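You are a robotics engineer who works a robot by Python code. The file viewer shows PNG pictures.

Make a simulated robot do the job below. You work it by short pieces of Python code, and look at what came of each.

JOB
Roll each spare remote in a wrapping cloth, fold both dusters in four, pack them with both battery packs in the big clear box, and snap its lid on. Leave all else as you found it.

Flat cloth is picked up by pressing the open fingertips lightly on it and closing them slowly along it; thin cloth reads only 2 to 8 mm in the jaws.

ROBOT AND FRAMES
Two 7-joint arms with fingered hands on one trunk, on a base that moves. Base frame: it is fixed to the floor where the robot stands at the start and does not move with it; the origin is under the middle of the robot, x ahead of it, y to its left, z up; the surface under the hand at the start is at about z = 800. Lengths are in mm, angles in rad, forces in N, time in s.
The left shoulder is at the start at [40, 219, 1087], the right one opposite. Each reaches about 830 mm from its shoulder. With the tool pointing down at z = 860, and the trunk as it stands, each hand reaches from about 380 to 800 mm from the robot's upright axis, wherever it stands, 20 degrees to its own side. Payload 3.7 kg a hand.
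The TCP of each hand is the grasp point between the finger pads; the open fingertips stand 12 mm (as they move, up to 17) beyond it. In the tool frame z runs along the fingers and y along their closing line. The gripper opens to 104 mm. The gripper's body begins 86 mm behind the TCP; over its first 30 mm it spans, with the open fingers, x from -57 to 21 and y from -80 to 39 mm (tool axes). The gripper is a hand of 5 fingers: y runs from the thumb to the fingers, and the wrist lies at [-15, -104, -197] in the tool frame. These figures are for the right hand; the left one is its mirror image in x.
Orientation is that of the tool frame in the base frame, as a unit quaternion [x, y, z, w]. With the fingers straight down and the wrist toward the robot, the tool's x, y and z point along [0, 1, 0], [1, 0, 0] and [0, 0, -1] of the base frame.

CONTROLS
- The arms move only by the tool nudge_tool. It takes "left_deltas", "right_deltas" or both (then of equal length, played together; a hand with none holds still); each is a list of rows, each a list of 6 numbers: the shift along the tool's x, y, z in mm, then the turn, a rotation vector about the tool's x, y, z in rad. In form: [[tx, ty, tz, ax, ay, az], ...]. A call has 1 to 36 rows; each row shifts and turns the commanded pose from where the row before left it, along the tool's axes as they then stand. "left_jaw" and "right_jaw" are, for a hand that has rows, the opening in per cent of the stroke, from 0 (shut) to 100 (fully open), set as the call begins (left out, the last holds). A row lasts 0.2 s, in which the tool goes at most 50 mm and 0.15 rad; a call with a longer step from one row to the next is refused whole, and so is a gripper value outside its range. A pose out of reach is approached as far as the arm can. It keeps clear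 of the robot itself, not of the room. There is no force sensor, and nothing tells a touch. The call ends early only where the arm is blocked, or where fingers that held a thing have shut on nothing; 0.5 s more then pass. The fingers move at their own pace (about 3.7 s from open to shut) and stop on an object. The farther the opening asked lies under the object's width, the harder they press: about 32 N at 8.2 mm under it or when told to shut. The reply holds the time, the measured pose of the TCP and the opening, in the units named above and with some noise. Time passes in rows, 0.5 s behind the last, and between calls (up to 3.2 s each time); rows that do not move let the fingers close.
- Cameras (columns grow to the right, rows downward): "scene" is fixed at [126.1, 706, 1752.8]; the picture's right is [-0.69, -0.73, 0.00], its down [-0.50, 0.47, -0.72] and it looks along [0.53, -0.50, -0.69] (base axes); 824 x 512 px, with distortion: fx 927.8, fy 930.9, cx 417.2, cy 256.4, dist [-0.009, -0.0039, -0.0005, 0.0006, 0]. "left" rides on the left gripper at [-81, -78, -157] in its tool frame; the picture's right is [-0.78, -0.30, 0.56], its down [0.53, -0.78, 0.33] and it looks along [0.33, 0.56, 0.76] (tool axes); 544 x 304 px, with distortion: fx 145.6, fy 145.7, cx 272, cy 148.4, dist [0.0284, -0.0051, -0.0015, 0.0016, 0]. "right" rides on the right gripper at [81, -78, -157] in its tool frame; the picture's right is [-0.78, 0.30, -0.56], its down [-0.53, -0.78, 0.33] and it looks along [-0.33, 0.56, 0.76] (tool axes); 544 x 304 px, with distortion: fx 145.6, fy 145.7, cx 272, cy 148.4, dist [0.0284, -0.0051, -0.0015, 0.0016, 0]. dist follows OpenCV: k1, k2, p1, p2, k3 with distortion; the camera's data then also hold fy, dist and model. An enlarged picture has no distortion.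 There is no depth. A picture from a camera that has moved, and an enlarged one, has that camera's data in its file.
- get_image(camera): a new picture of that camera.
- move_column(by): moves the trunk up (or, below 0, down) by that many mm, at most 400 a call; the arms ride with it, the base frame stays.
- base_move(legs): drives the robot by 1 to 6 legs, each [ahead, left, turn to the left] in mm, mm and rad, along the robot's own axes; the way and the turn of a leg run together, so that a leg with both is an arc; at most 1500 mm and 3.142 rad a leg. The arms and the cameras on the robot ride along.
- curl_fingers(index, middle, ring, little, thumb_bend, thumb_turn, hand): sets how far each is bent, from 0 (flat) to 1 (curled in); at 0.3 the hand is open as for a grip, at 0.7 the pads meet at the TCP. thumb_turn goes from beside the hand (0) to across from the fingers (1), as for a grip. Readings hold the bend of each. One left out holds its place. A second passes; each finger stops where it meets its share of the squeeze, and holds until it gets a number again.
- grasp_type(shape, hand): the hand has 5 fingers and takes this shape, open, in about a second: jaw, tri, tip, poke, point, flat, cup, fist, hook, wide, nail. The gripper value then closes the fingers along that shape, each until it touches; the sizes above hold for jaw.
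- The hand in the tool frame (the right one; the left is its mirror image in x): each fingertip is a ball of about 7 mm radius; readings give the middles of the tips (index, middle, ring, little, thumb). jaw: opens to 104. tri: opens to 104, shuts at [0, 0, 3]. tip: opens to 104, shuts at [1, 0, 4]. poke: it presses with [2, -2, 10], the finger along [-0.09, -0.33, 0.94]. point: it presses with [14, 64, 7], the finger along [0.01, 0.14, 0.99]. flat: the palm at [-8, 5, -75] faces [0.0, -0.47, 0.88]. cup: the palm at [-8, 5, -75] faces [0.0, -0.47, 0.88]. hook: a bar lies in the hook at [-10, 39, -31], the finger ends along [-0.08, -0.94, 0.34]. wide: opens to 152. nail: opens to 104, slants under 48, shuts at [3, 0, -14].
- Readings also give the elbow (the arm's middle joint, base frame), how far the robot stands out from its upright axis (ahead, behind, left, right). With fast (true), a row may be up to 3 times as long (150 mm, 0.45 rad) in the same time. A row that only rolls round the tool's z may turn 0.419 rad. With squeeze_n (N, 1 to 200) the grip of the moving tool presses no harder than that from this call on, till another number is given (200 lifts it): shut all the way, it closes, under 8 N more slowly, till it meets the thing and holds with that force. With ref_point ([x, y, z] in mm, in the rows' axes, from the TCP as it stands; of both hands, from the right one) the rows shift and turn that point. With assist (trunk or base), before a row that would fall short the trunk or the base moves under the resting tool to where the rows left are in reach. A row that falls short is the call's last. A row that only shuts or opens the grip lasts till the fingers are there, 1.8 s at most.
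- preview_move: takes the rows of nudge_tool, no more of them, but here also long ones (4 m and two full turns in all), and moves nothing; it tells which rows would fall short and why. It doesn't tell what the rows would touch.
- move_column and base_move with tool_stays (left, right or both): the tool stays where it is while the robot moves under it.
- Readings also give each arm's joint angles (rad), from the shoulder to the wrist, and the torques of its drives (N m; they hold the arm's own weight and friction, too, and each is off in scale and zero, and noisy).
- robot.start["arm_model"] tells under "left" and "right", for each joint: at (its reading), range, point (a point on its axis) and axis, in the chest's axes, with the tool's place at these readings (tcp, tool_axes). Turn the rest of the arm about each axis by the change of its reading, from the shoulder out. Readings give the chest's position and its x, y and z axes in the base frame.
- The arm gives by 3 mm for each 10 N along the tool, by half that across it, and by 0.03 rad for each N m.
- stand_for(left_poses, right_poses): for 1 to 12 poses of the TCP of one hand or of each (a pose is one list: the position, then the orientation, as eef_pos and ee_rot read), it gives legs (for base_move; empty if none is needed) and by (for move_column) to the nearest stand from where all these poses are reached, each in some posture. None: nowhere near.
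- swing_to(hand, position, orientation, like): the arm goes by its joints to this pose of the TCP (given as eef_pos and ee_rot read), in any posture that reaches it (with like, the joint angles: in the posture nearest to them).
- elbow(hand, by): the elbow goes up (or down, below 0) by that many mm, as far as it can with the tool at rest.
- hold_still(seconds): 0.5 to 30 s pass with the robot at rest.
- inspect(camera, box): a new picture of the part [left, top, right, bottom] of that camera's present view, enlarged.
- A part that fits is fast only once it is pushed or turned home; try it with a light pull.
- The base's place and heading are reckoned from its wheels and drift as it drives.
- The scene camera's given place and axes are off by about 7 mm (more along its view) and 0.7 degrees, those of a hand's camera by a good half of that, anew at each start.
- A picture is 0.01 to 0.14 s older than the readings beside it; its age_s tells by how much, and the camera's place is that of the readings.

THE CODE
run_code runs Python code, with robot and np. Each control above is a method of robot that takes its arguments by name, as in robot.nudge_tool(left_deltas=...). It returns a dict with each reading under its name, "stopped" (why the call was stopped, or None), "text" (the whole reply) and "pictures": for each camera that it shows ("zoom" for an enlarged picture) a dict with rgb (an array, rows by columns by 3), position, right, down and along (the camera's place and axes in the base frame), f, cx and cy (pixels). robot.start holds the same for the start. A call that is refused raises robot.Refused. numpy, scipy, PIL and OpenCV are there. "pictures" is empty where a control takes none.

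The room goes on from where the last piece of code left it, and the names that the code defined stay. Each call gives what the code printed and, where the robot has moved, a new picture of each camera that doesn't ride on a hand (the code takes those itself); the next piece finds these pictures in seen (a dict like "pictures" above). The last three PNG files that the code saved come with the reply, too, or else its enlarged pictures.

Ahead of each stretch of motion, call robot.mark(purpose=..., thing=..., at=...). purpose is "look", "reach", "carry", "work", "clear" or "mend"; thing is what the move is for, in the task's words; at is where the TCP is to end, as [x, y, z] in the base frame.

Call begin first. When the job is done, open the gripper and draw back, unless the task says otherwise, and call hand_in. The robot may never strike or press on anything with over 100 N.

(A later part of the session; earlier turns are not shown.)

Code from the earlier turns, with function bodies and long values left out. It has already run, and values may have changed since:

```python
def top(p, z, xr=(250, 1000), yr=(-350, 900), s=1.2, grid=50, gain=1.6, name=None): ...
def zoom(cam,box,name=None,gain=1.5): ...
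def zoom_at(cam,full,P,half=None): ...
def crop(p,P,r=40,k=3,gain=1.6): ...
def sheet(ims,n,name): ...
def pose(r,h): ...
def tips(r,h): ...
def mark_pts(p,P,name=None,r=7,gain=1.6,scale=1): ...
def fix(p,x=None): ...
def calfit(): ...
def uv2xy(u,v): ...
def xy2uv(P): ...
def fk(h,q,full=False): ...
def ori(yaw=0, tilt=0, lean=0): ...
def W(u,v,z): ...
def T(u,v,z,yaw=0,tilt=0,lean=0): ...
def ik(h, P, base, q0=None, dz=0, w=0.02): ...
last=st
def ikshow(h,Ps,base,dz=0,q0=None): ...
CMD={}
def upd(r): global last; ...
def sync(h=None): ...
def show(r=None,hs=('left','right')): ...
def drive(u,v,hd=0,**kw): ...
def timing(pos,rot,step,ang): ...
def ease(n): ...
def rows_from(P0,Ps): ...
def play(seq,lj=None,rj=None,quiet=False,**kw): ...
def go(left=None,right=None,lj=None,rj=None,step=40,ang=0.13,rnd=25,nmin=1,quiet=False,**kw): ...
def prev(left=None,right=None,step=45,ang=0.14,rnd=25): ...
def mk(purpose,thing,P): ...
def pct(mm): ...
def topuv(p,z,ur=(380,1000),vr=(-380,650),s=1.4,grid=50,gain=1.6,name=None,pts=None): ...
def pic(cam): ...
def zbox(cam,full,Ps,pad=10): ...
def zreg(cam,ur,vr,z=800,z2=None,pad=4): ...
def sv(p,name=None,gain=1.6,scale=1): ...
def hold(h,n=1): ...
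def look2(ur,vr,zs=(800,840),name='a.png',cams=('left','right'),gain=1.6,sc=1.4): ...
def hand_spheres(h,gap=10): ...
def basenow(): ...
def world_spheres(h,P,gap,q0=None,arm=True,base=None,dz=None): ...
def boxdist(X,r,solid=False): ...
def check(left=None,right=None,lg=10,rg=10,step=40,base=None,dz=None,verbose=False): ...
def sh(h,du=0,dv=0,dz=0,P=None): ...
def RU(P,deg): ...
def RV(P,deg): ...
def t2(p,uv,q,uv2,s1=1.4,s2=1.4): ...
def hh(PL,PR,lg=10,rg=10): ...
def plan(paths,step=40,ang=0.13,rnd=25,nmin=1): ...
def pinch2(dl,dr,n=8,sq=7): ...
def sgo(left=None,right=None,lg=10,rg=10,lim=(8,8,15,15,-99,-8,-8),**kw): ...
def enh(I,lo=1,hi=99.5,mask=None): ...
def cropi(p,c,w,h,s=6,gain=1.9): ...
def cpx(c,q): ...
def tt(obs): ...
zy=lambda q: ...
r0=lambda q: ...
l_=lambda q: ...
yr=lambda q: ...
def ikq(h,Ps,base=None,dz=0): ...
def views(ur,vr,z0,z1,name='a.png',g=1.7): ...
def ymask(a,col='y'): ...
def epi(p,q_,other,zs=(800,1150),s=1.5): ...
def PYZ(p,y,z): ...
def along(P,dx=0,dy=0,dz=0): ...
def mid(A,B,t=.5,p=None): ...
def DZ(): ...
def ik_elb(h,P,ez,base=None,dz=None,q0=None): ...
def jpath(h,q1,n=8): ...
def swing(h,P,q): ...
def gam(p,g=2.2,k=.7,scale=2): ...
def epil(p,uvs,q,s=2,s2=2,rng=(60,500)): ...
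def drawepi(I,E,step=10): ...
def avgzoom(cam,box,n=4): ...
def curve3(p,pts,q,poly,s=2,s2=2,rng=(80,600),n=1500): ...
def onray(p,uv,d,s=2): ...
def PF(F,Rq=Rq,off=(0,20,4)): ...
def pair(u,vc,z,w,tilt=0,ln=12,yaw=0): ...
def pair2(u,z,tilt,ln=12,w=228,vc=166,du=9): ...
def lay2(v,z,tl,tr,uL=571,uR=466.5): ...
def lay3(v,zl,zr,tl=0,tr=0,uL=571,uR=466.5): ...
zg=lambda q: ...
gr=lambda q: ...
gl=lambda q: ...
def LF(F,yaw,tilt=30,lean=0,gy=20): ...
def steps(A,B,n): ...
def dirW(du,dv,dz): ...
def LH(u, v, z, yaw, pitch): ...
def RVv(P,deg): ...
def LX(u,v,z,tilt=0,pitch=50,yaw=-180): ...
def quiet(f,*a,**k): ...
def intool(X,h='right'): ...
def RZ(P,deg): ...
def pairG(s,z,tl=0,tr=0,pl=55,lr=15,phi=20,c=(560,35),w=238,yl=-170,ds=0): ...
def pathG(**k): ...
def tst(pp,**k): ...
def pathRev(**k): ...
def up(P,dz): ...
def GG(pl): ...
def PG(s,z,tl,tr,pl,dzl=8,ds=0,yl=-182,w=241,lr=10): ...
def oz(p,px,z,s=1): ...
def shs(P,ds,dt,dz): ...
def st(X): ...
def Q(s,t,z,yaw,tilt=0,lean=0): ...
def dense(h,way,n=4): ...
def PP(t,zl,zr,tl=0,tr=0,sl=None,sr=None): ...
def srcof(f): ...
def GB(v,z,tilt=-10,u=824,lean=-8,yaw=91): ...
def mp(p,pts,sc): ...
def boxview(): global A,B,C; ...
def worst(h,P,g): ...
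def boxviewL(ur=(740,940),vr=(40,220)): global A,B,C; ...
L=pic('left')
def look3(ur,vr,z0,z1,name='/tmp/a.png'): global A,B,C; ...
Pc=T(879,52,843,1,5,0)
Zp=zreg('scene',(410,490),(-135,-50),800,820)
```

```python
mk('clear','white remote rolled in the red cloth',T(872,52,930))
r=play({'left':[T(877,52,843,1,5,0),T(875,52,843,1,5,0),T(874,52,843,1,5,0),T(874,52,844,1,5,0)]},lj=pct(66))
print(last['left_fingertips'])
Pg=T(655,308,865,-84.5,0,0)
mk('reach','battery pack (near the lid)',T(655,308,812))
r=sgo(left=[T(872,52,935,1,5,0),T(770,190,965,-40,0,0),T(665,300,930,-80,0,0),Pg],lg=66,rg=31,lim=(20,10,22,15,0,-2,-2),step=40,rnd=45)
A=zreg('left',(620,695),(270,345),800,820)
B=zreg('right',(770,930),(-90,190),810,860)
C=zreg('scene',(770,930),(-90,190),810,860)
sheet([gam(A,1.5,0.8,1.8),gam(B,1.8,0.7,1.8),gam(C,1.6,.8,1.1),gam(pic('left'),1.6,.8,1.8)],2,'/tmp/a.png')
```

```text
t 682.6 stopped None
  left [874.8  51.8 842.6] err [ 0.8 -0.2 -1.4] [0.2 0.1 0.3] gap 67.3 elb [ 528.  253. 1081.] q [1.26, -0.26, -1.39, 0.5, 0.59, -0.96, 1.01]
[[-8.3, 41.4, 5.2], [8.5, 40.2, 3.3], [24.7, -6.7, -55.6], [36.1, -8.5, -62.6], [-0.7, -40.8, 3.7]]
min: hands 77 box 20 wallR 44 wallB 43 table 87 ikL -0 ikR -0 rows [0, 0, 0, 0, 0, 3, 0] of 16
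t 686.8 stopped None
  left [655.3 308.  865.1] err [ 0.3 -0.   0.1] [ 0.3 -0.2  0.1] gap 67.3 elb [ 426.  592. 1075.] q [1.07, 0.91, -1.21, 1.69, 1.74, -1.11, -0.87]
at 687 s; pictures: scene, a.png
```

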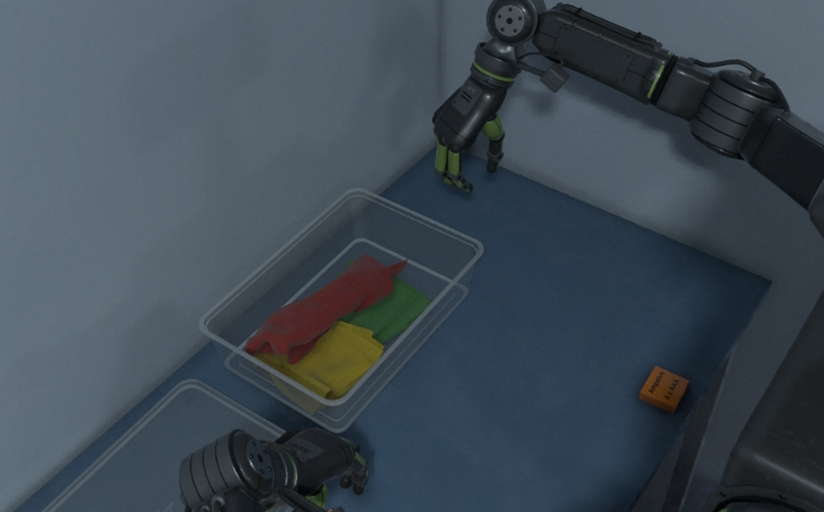

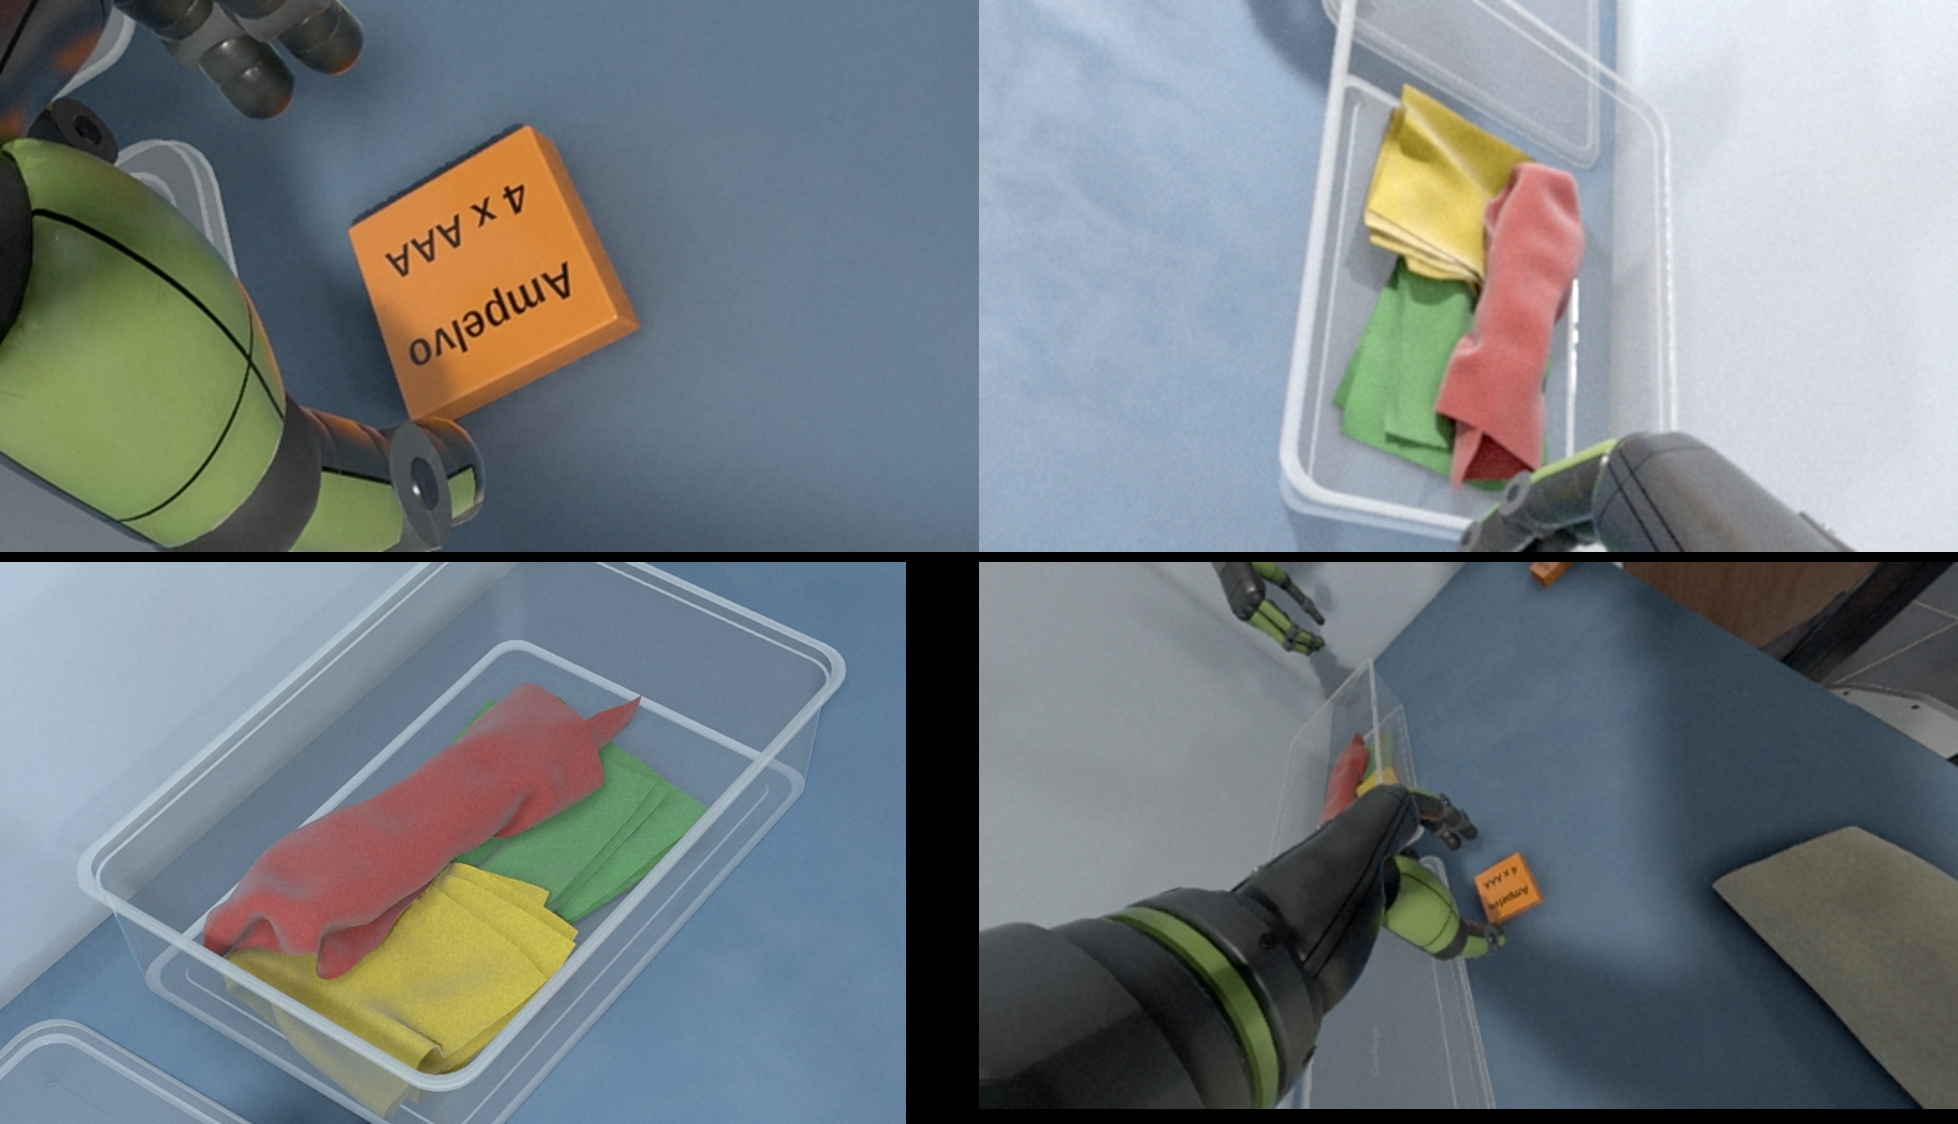

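```python
def quad(p,pxs,zs,s):
    for z in zs:
        c=np.array([oz(p,px,z,s)[:2] for px in pxs])
        print(z,c.round(0).tolist(),c.mean(0).round(1),[ (float(round(np.linalg.norm(c[(i+1)%4]-c[i]),1)), float(round(np.degrees(np.arctan2(*(c[(i+1)%4]-c[i])[::-1])),1))) for i in range(4)])
quad(A,[(349,230),(532,126),(617,319),(412,420)],(808,812,816),1.8)
print([oz(A,(639,327),z,1.8).round(1) for z in (795,800)])
Lnow=pic('left')
Bz=zreg('left',(450,530),(340,460),800,840)
gam(Bz,1.8,.7,1.8).save('/tmp/a.png')
```

```text
808 [[683.0, 285.0], [633.0, 281.0], [631.0, 325.0], [679.0, 329.0]] [656.5 304.9] [(49.7, -175.9), (44.3, 93.4), (49.0, 4.5), (44.6, -85.7)]
812 [[681.0, 286.0], [632.0, 283.0], [629.0, 326.0], [677.0, 330.0]] [654.9 306.3] [(48.8, -175.9), (43.4, 93.4), (48.1, 4.5), (43.8, -85.7)]
816 [[679.0, 288.0], [631.0, 285.0], [628.0, 327.0], [675.0, 331.0]] [653.3 307.6] [(47.8, -175.9), (42.6, 93.4), (47.2, 4.5), (43.0, -85.7)]
[array([630.7, 325.1, 795. ]), array([629.3, 326.2, 800. ])]
at 687 s; pictures: a.png
```

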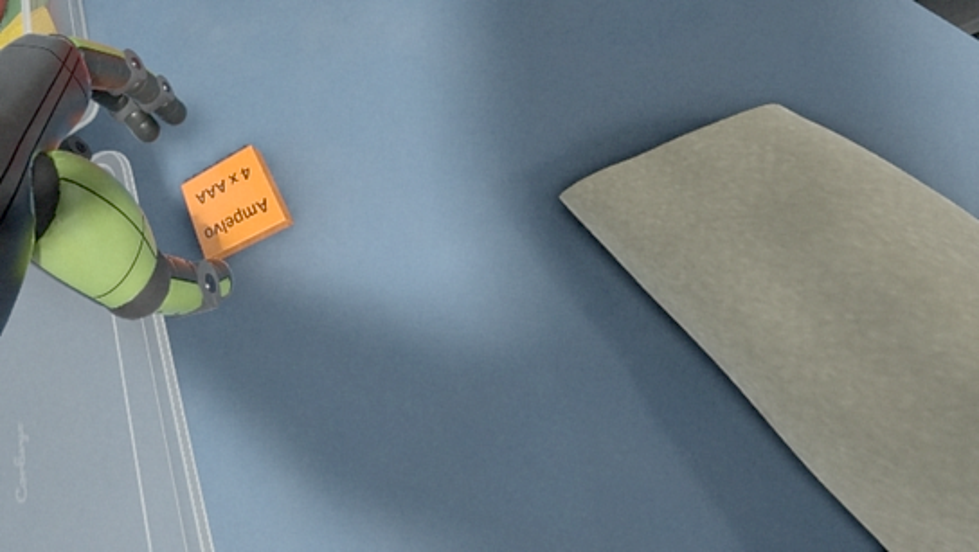

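```python
Pg=T(656,306,813,-85.6,0,0)
r=go(left=[Pg],step=22)
r=play({'left':[Pg]},lj=0,squeeze_n=12)
print(last['left_fingertips'],last['left_finger_gap'])
if last['left_finger_gap']>50:
    r=play({'left':[Pg]}); print(last['left_fingertips'],last['left_finger_gap'])
assert 36<last['left_finger_gap']<50
mk('carry','battery pack, into the box',T(775,35,818))
r=sgo(left=[T(656,304,935,-86,0,0),T(775,35,950,-88.5,0,0),T(776,35,905,-88.5,0,0)],lg=44,rg=31,lim=(20,10,22,15,-5,-2,-2),step=36,rnd=45)
print(last['left_fingertips'],last['left_finger_gap'])
A=zreg('left',(730,830),(-30,100),800,900)
B=zreg('right',(730,860),(-60,150),800,910)
C=zreg('scene',(730,930),(-90,190),810,860)
sheet([gam(A,1.5,0.8,1.8),gam(B,1.8,0.7,1.8),topuv(pic('left'),804,(700,900),(-120,220),2.7),gam(pic('left'),1.6,.8,1.8)],2,'/tmp/a.png')
```

```text
t 688.0 stopped None
  left [656.2 306.2 812.8] err [ 0.2  0.2 -0.2] [ 0.2 -0.4  0.1] gap 67.3 elb [ 427.  582. 1052.] q [0.98, 0.86, -1.23, 1.6, 1.72, -1.05, -0.97]
t 690.1 stopped None
  left [656.4 306.3 812.9] err [ 0.4  0.3 -0.1] [ 0.2 -0.3  0.1] gap 41.4 elb [ 427.  582. 1052.] q [0.98, 0.86, -1.23, 1.6, 1.72, -1.05, -0.97]
[[-9.4, 25.5, 4.3], [9.1, 26.0, 2.5], [25.1, -6.4, -60.7], [36.0, -8.2, -66.3], [1.0, -29.6, 3.2]] 41.4
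min: hands 110 box 33 wallR 44 wallB 113 table 59 ikL -0 ikR -0 rows [11, 12, 0, 0, 0, 10, 0] of 13
t 694.1 stopped None
  left [776.2  34.8 904. ] err [ 0.2 -0.2 -1. ] [ 0.3 -0.3  0. ] gap 40.7 elb [ 551.  316. 1117.] q [1.39, -0.06, -1.39, 0.67, 1.83, -1.14, -0.96]
[[-9.4, 25.5, 4.3], [9.1, 26.0, 2.5], [25.2, -4.1, -66.0], [36.8, -5.1, -70.6], [1.0, -29.6, 3.2]] 40.7
at 694 s; pictures: scene, a.png
```

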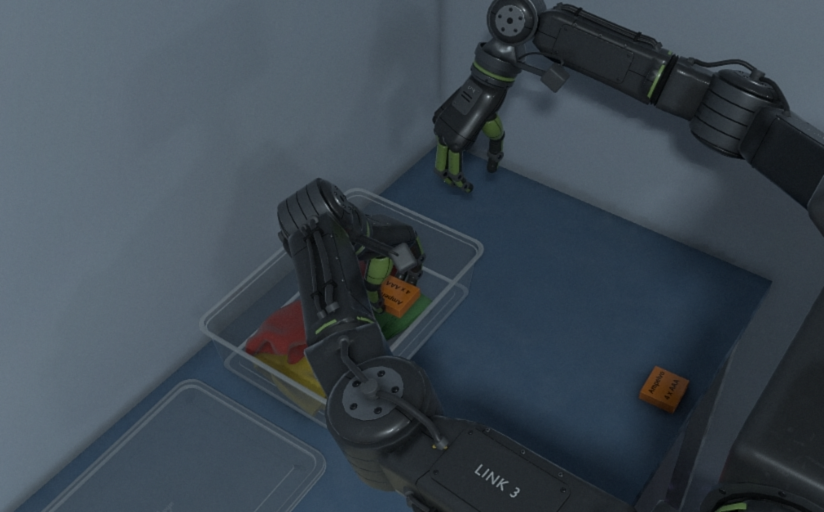

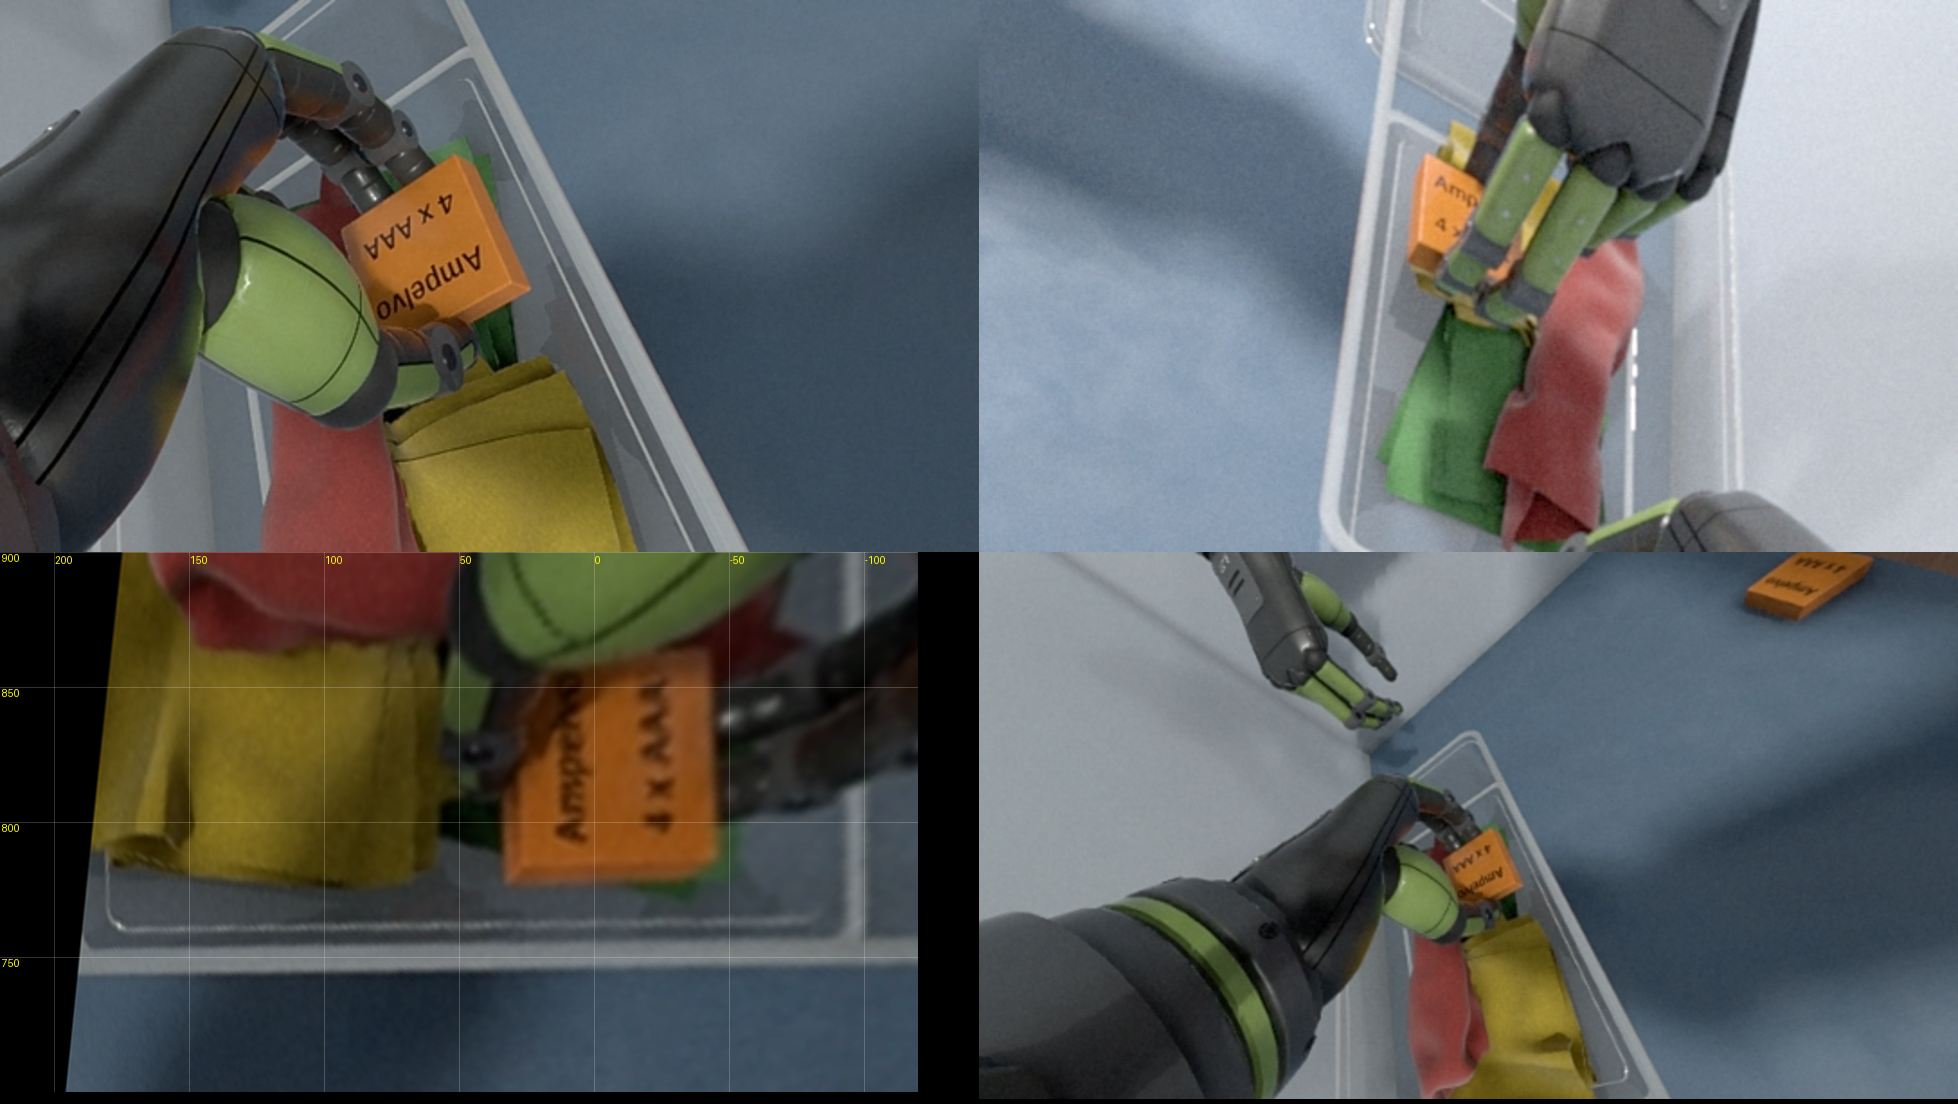

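```python
Pd=T(781,22,822,-88.5,0,0)
r=sgo(left=[T(781,22,860,-88.5,0,0),Pd],lg=44,rg=31,lim=(20,10,22,15,-5,-2,-2),step=22)
print(last['left_fingertips'],last['left_finger_gap'])
A=zreg('left',(730,830),(-30,100),800,830)
B=zreg('right',(730,860),(-60,150),800,850)
sheet([gam(A,1.5,0.8,1.8),gam(B,1.8,0.7,1.8)],2,'/tmp/a.png')
```

```text
min: hands 112 box 22 wallR 44 wallB 113 table 49 ikL -4 ikR -0 rows [0, 3, 0, 0, 3, 3, 0] of 4
Traceback (most recent call last):
  File "code317", line 2, in <module>
    r=sgo(left=[T(781,22,860,-88.5,0,0),Pd],lg=44,rg=31,lim=(20,10,22,15,-5,-2,-2),step=22)
  File "code97", line 4, in sgo
    if (res<np.array(lim)).any(): raise RuntimeError('clearance too small: %s'%res.round(0))
                                  ^^^^^^^^^^^^^^^^^^^^^^^^^^^^^^^^^^^^^^^^^^^^^^^^^^^^^^^^^^
RuntimeError: clearance too small: [112.  22.  44. 113.  49.  -4.  -0.]
at 694 s; pictures: none, as the robot has not moved
```

```python
Pd=T(781,24,823,-87,4,3)
r=sgo(left=[T(781,24,860,-87.5,3,2),Pd],lg=44,rg=31,lim=(20,10,22,15,-5,-2,-2),step=22)
print(last['left_fingertips'],last['left_finger_gap'])
A=zreg('left',(730,830),(-30,100),800,830)
B=zreg('right',(730,860),(-60,150),800,850)
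sheet([gam(A,1.5,0.8,1.8),gam(B,1.8,0.7,1.8)],2,'/tmp/a.png')
```

```text
min: hands 114 box 23 wallR 44 wallB 113 table 47 ikL -0 ikR -0 rows [0, 3, 0, 0, 3, 0, 0] of 4
t 695.4 stopped None
  left [781.4  24.3 821.8] err [ 0.4  0.3 -1.2] [ 0.4 -0.4  0.3] gap 40.7 elb [ 536.  301. 1069.] q [1.23, -0.11, -1.35, 0.55, 1.79, -0.98, -1.13]
[[-9.4, 25.5, 4.3], [9.1, 26.0, 2.5], [25.2, -4.1, -66.0], [36.8, -5.1, -70.6], [1.0, -29.6, 3.2]] 40.7
at 696 s; pictures: scene, a.png
```

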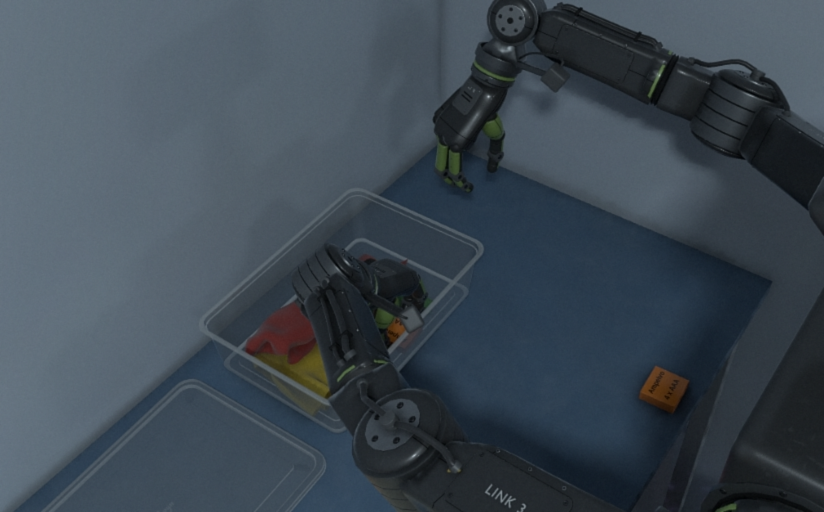

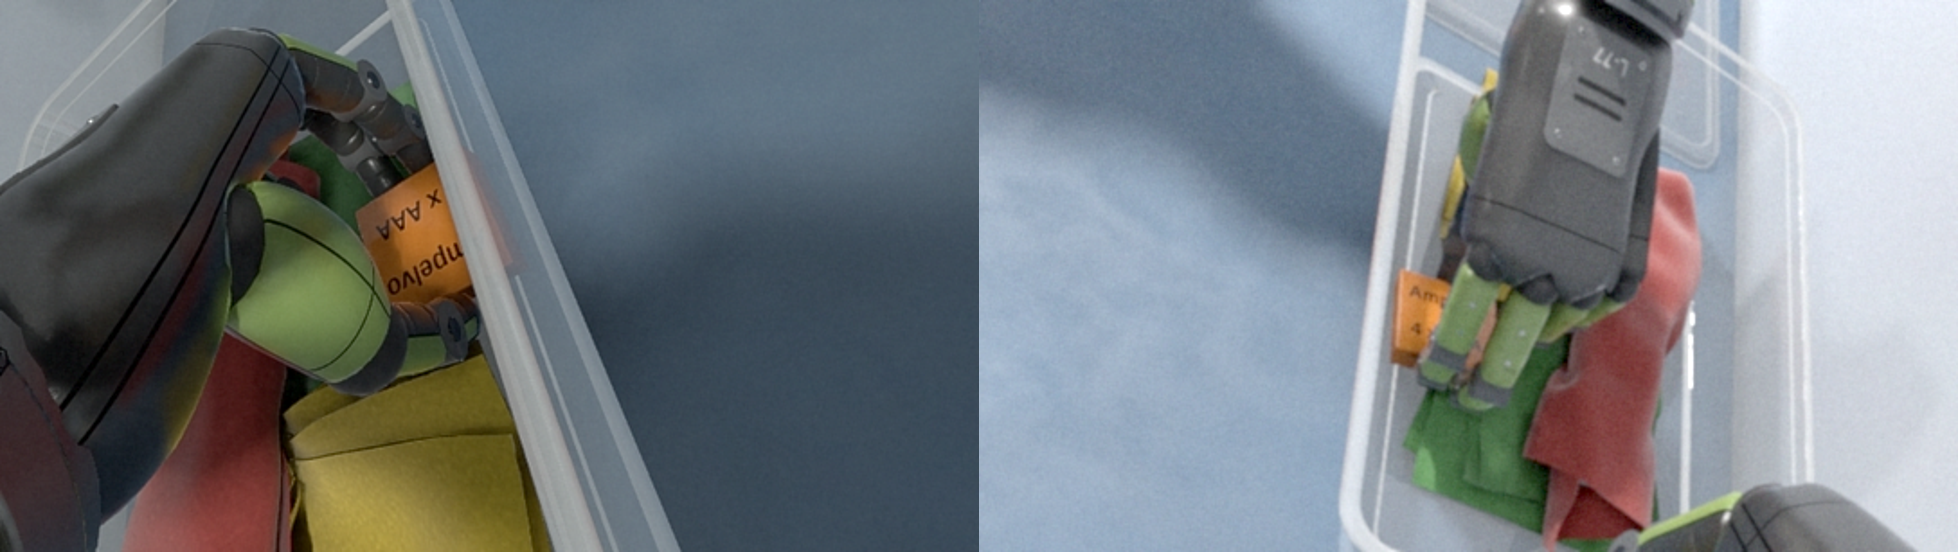

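```python
mk('clear','battery pack in the box',T(781,24,930))
Pd2=T(781,24,821,-87,4,3)
r=play({'left':[Pd2,Pd2,Pd2]},lj=pct(54))
print(last['left_fingertips'],last['left_finger_gap'])
r=sgo(left=[T(781,24,870,-87,4,3)],lg=54,rg=31,lim=(20,10,22,15,-5,-2,-2),step=30) if False else None
mk('reach','battery pack (near the front edge)',T(450,-94,813))
path=[T(781,24,935,-87,3,2),T(600,-40,940,-86.3,0,0),T(452,-94,905,-86.3,0,0),T(452,-94,865,-86.3,0,0)]
res=check(left=path,lg=70,rg=31)
assert (res.min(0)>np.array((20,8,22,15,-5,-2,-2))).all()
seq=plan(dict(left=path),40,0.13,40)
play({'left':seq['left'][:3]},quiet=True)
r=play({'left':seq['left'][3:]},lj=pct(70))
A=zreg('left',(415,490),(-135,-55),800,820)
B=zreg('right',(740,930),(-90,190),810,860)
C=zreg('scene',(740,930),(-90,190),810,860)
sheet([gam(A,1.5,0.8,1.8),gam(B,1.8,0.7,1.8),gam(C,1.6,.8,1.1),gam(pic('left'),1.6,.8,1.8)],2,'/tmp/a.png')
```

```text
t 696.6 stopped None
  left [781.5  23.9 819.5] err [ 0.5 -0.1 -1.5] [ 0.4 -0.4  0.3] gap 54.4 elb [ 536.  299. 1068.] q [1.23, -0.11, -1.34, 0.53, 1.79, -0.98, -1.14]
[[-9.5, 34.5, 3.8], [9.9, 34.5, 2.7], [25.0, -7.0, -56.9], [36.4, -7.5, -63.9], [-0.1, -34.9, 3.5]] 54.4
min: hands 79 box 26 wallR 44 wallB 113 table 64 ikL -0 ikR -0 rows [4, 0, 0, 0, 0, 3, 0] of 14
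t 700.9 stopped None
  left [452.2 -93.3 864.8] err [ 0.2  0.7 -0.2] [ 0.2 -0.1  0.3] gap 68.8 elb [ 531.  297. 1055.] q [1.2, -0.11, -1.63, 1.77, 0.95, -1.03, 0.44]
at 701 s; pictures: scene, a.png
```

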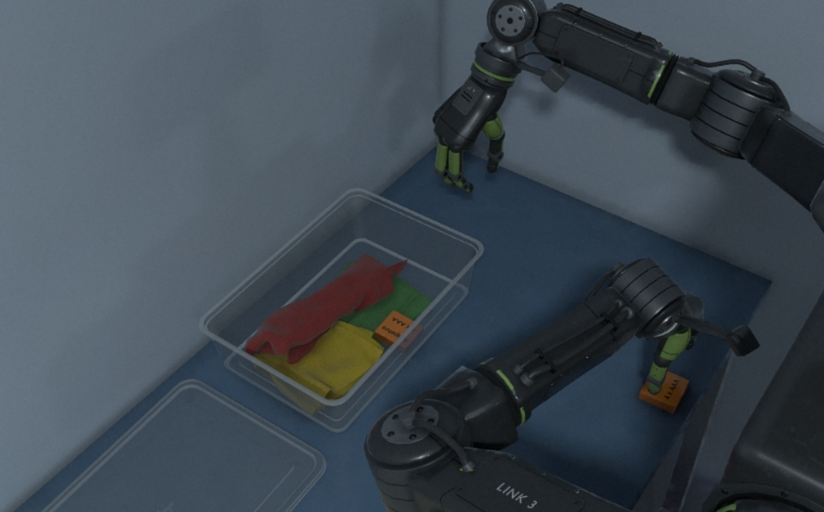

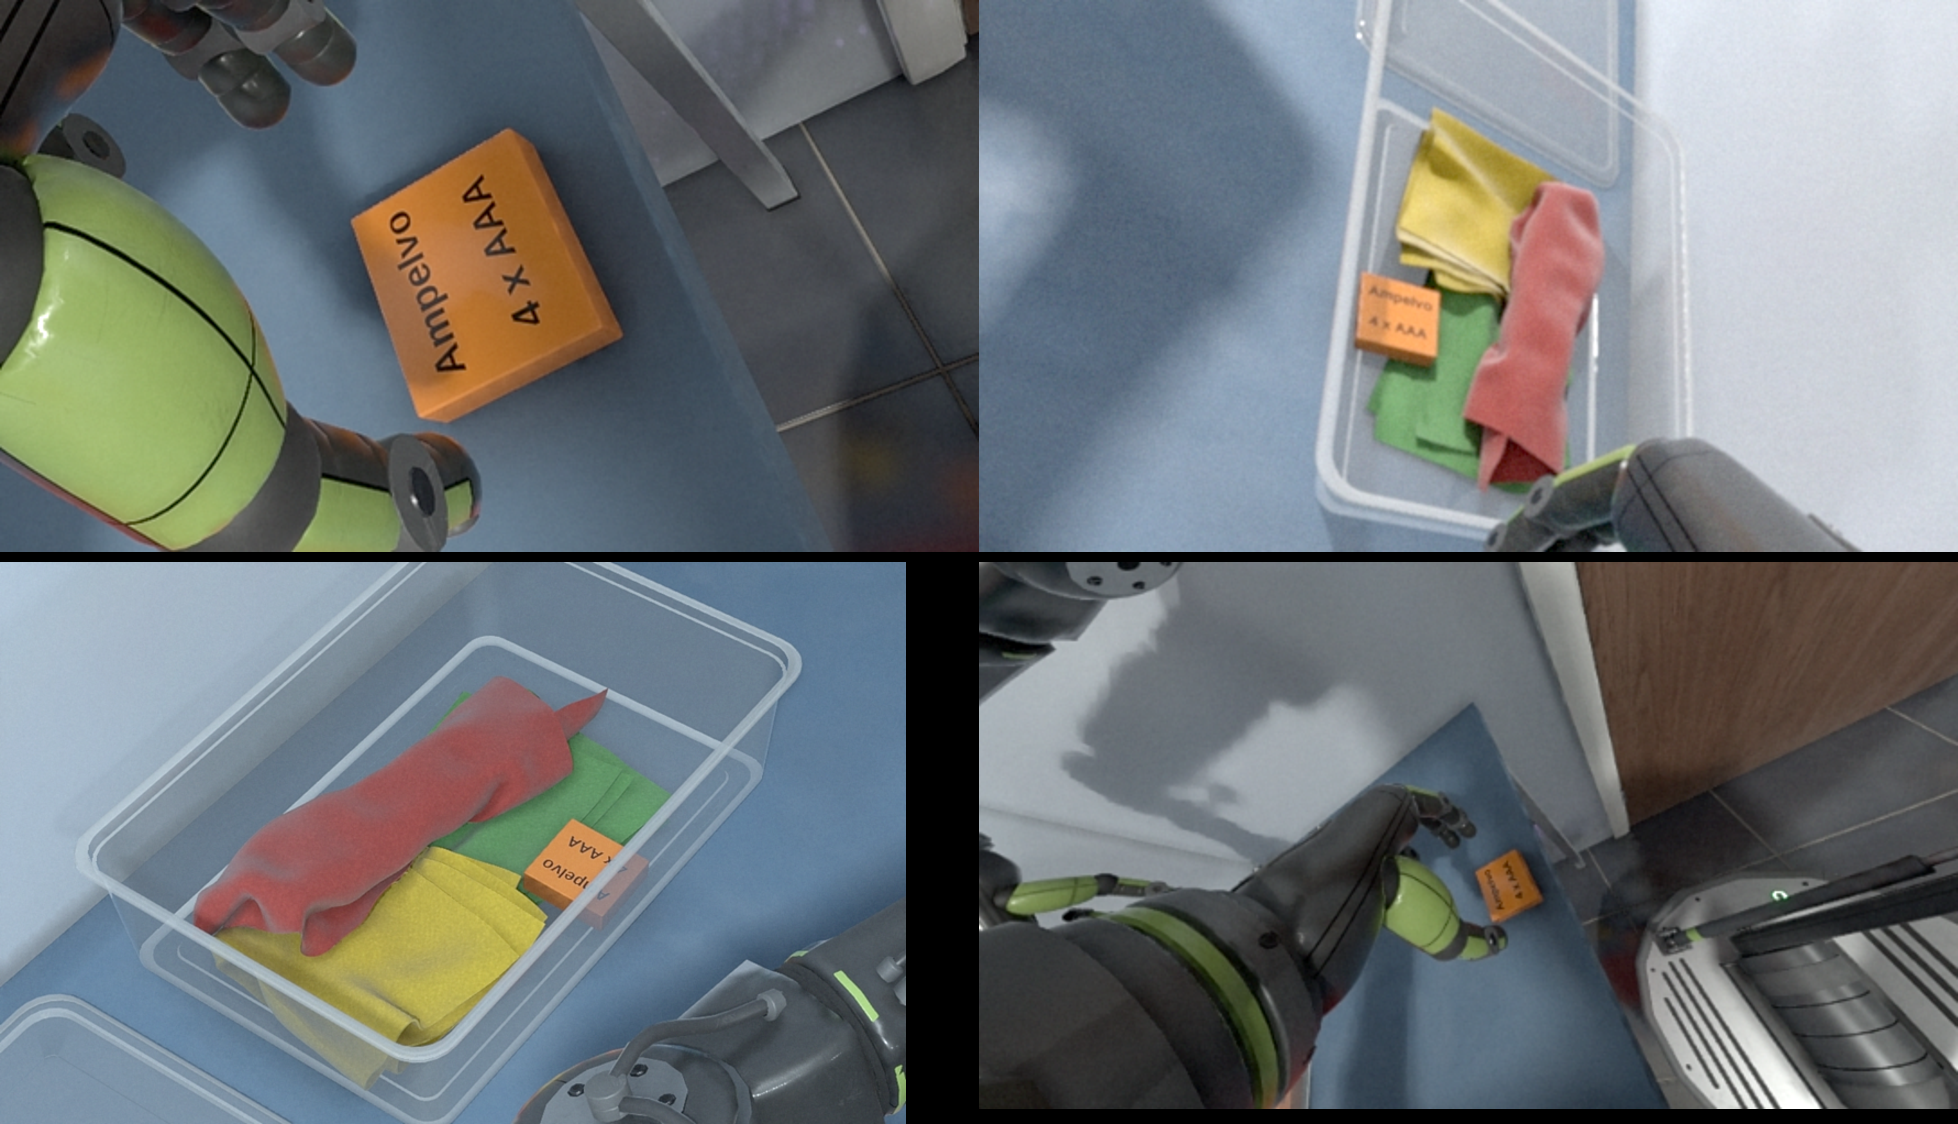

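```python
quad(A,[(351,218),(511,128),(602,330),(420,417)],(808,812,816),1.8)
print([oz(A,(622,337),z,1.8).round(1) for z in (795,800)])
for P in [T(779,112,826,-88.5),T(779,105,826,-88.5),T(779,120,826,-88.5)]: print(worst('left',P,62))
```

```text
808 [[476.0, -122.0], [431.0, -123.0], [429.0, -75.0], [474.0, -73.0]] [452.3 -98.3] [(45.4, -178.5), (48.9, 92.1), (44.8, 1.9), (49.2, -87.2)]
812 [[474.0, -120.0], [429.0, -121.0], [428.0, -74.0], [472.0, -72.0]] [450.7 -96.8] [(44.6, -178.5), (47.9, 92.1), (44.0, 1.9), (48.3, -87.2)]
816 [[472.0, -118.0], [428.0, -120.0], [427.0, -73.0], [470.0, -71.0]] [449.1 -95.4] [(43.7, -178.5), (47.0, 92.1), (43.2, 1.9), (47.4, -87.2)]
[array([429.1, -74.8, 795. ]), array([427.8, -73.7, 800. ])]
(23, array([774.,  74., 822.]), 7, 0)
(22, array([774.,  67., 822.]), 7, 0)
(23, array([774.,  82., 822.]), 7, 0)
at 701 s; pictures: none, as the robot has not moved
```

```python
Pg=T(452,-98,813,-87.8,0,0)
r=go(left=[T(452,-98,840,-87.8,0,0),Pg],step=22,rnd=12)
r=play({'left':[Pg]},lj=0,squeeze_n=12)
print(last['left_fingertips'],last['left_finger_gap'])
if last['left_finger_gap']>52:
    r=play({'left':[Pg]}); print(last['left_fingertips'],last['left_finger_gap'])
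assert 40<last['left_finger_gap']<52
mk('carry','battery pack, into the box',T(780,108,827))
r=sgo(left=[T(456,-96,900,-88,0,0),T(660,40,945,-88.5,0,0),T(780,108,950,-88.5,0,0),T(780,108,875,-88.5,0,0)],lg=48,rg=31,lim=(20,10,22,15,-5,-2,-2),step=38,rnd=40)
print(last['left_fingertips'],last['left_finger_gap'])
A=zreg('left',(730,830),(40,180),800,880)
B=zreg('right',(730,860),(-10,190),800,890)
sheet([gam(A,1.5,0.8,1.8),gam(B,1.8,0.7,1.8),topuv(pic('left'),804,(700,900),(-120,220),2.7),gam(pic('left'),1.6,.8,1.8)],2,'/tmp/a.png')
```

```text
t 702.2 stopped None
  left [452.3 -97.1 811.9] err [ 0.3  0.9 -1.1] [ 0.4 -0.2  0.1] gap 68.8 elb [ 504.  299. 1002.] q [1.01, -0.11, -1.62, 1.67, 0.85, -1.02, 0.28]
t 703.9 stopped None
  left [452.  -97.7 812.8] err [ 0.   0.3 -0.2] [ 0.4 -0.2  0.1] gap 44.4 elb [ 504.  298. 1003.] q [1.01, -0.11, -1.62, 1.67, 0.85, -1.02, 0.29]
[[-7.9, 28.2, 3.6], [9.3, 28.3, 3.7], [24.4, -6.7, -60.9], [36.1, -7.6, -65.9], [0.5, -31.3, 3.1]] 44.4
min: hands 138 box 34 wallR 44 wallB 113 table 60 ikL -0 ikR -0 rows [2, 14, 0, 0, 0, 11, 0] of 15
t 707.7 stopped None
  left [780.8 108.3 873.5] err [ 0.8  0.3 -1.5] [ 0.4 -0.3  0.1] gap 44.0 elb [ 545.  374. 1083.] q [1.28, 0.12, -1.25, 0.82, 1.7, -1.19, -1.01]
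[[-7.9, 28.2, 3.6], [9.3, 28.3, 3.7], [24.3, -4.3, -66.5], [36.5, -6.2, -69.7], [0.5, -31.3, 3.1]] 44.0
at 708 s; pictures: scene, a.png
```

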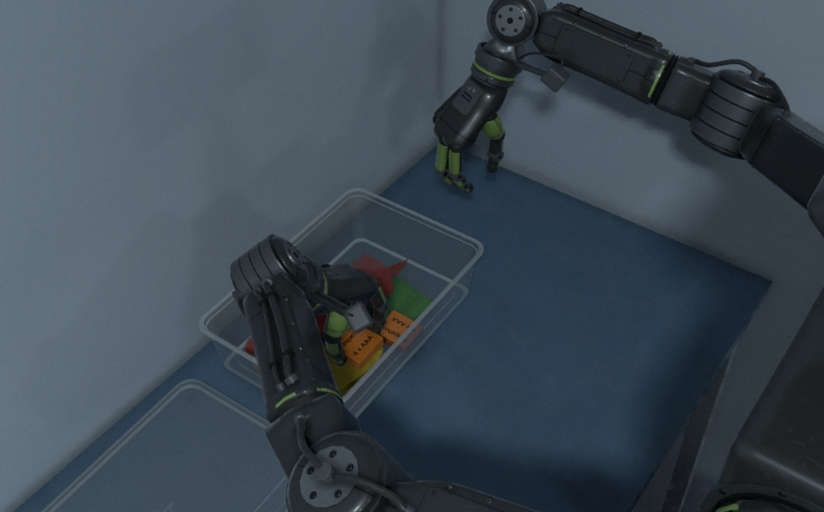

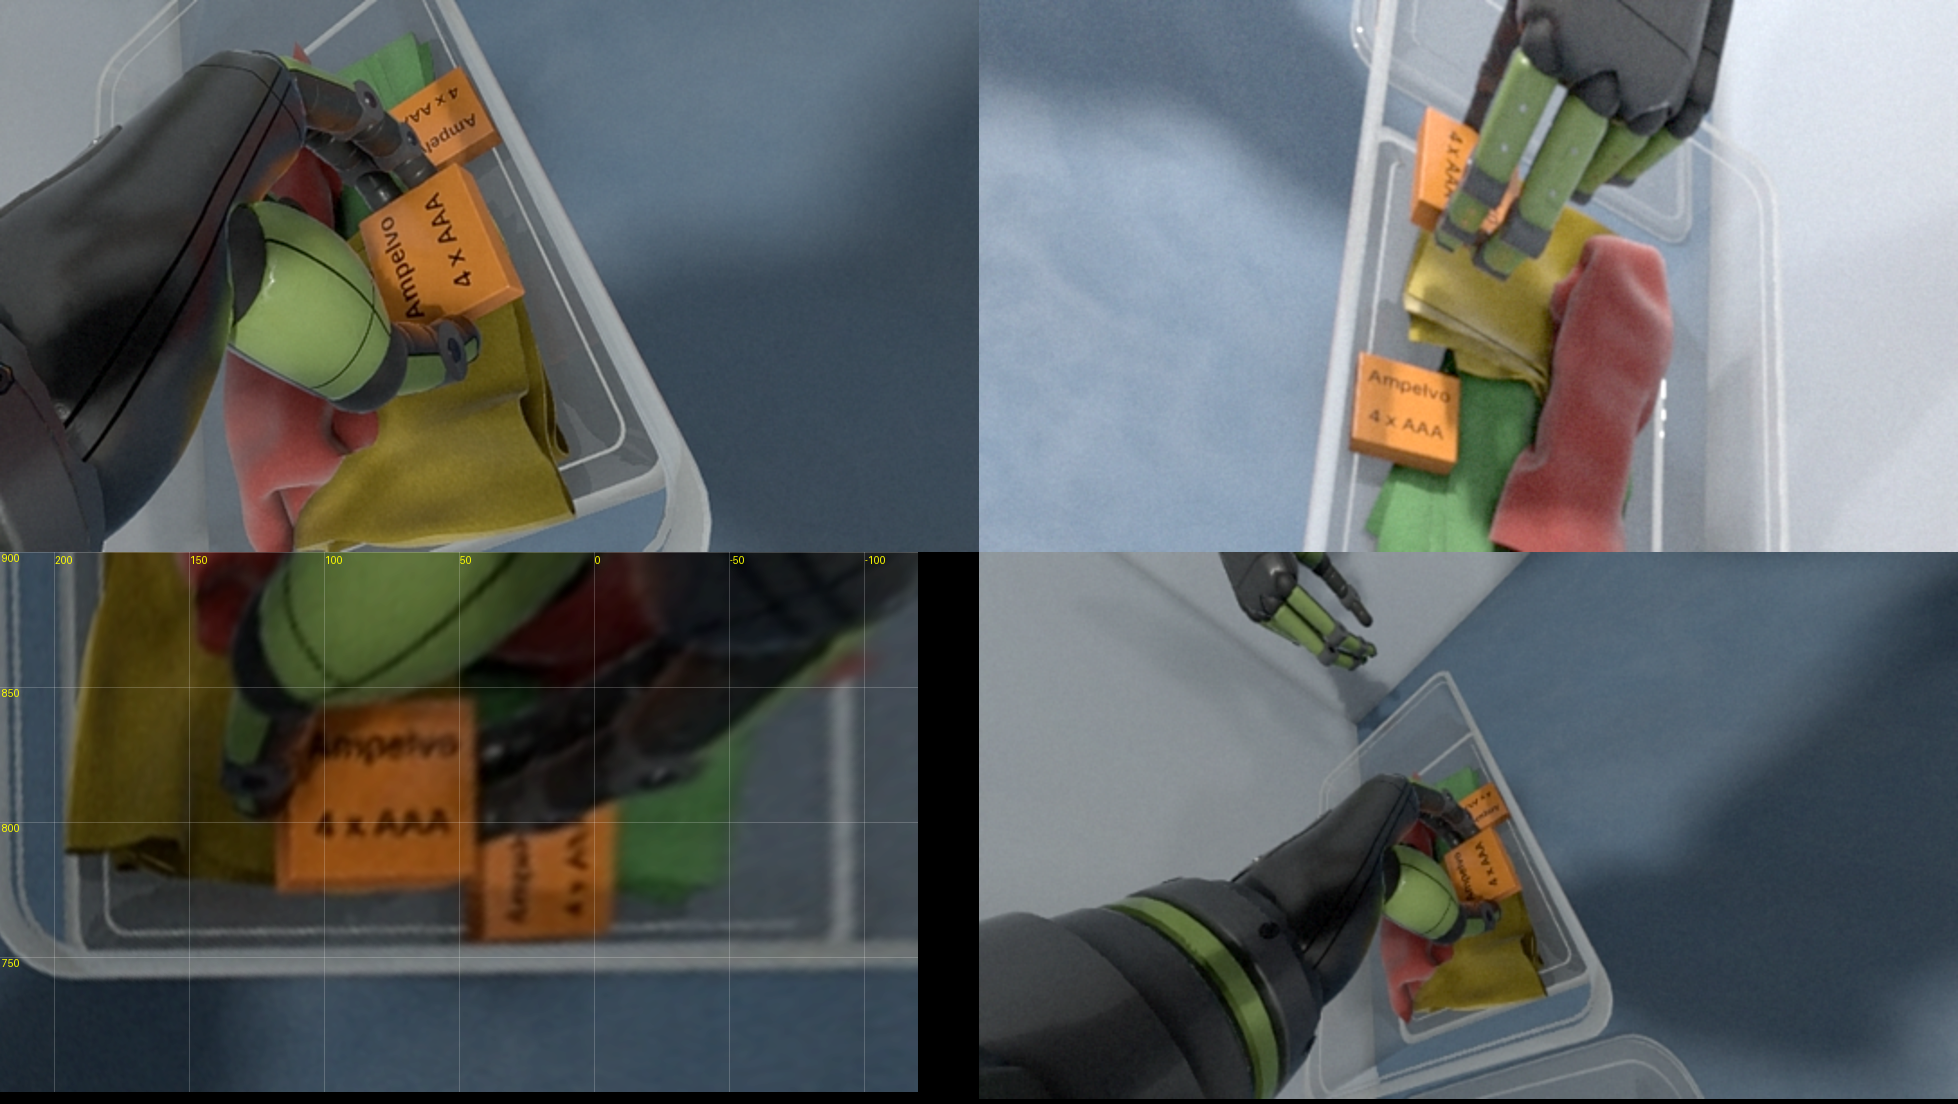

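```python
Pd=T(779,108,828,-88.5,0,0)
r=sgo(left=[Pd],lg=48,rg=31,lim=(20,10,22,15,-5,-2,-2),step=18)
mk('clear','battery pack in the box',T(779,108,930))
r=play({'left':[Pd,Pd,Pd]},lj=pct(58))
print(last['left_fingertips'],last['left_finger_gap'])
assert last['left_finger_gap']>53
mk('reach','black remote rolled in the beige cloth',T(487,470,818))
path=[T(779,108,940,-88.5,0,0),T(620,320,950,-40,0,0),T(495,465,925,-3,0,0),T(487,470,885,0,0,0)]
res=check(left=path,lg=75,rg=31)
assert (res.min(0)>np.array((20,8,22,15,-5,-2,-2))).all()
seq=plan(dict(left=path),40,0.13,40)
play({'left':seq['left'][:3]},quiet=True)
r=play({'left':seq['left'][3:]},lj=pct(75))
A=zreg('left',(430,550),(330,480),800,850)
B=zreg('right',(740,930),(-90,190),810,860)
C=zreg('scene',(740,930),(-90,190),810,860)
sheet([gam(A,1.5,0.8,1.8),gam(B,1.8,0.7,1.8),gam(C,1.6,.8,1.1),gam(pic('left'),1.6,.8,1.8)],2,'/tmp/a.png')
```

```text
min: hands 197 box 23 wallR 44 wallB 113 table 55 ikL -0 ikR -0 rows [0, 1, 0, 0, 1, 0, 0] of 2
t 709.6 stopped None
  left [779.5 108.4 827.4] err [ 0.5  0.4 -0.6] [ 0.4 -0.3  0.2] gap 44.0 elb [ 541.  364. 1066.] q [1.22, 0.09, -1.3, 0.73, 1.73, -1.13, -1.1]
t 712.0 stopped None
  left [778.9 108.3 827.5] err [-0.1  0.3 -0.5] [ 0.4 -0.3  0.2] gap 58.8 elb [ 541.  364. 1066.] q [1.22, 0.09, -1.3, 0.73, 1.73, -1.12, -1.1]
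[[-8.6, 36.4, 3.5], [9.2, 36.0, 4.2], [25.2, -7.4, -54.9], [35.4, -8.5, -61.9], [0.2, -37.8, 3.0]] 58.8
min: hands 175 box 25 wallR 44 wallB 113 table 74 ikL -12 ikR -0 rows [2, 0, 0, 0, 0, 15, 0] of 17
Traceback (most recent call last):
  File "code322", line 10, in <module>
    assert (res.min(0)>np.array((20,8,22,15,-5,-2,-2))).all()
           ~~~~~~~~~~~~~~~~~~~~~~~~~~~~~~~~~~~~~~~~~~~~~~~~^^
AssertionError
at 712 s; pictures: scene
```

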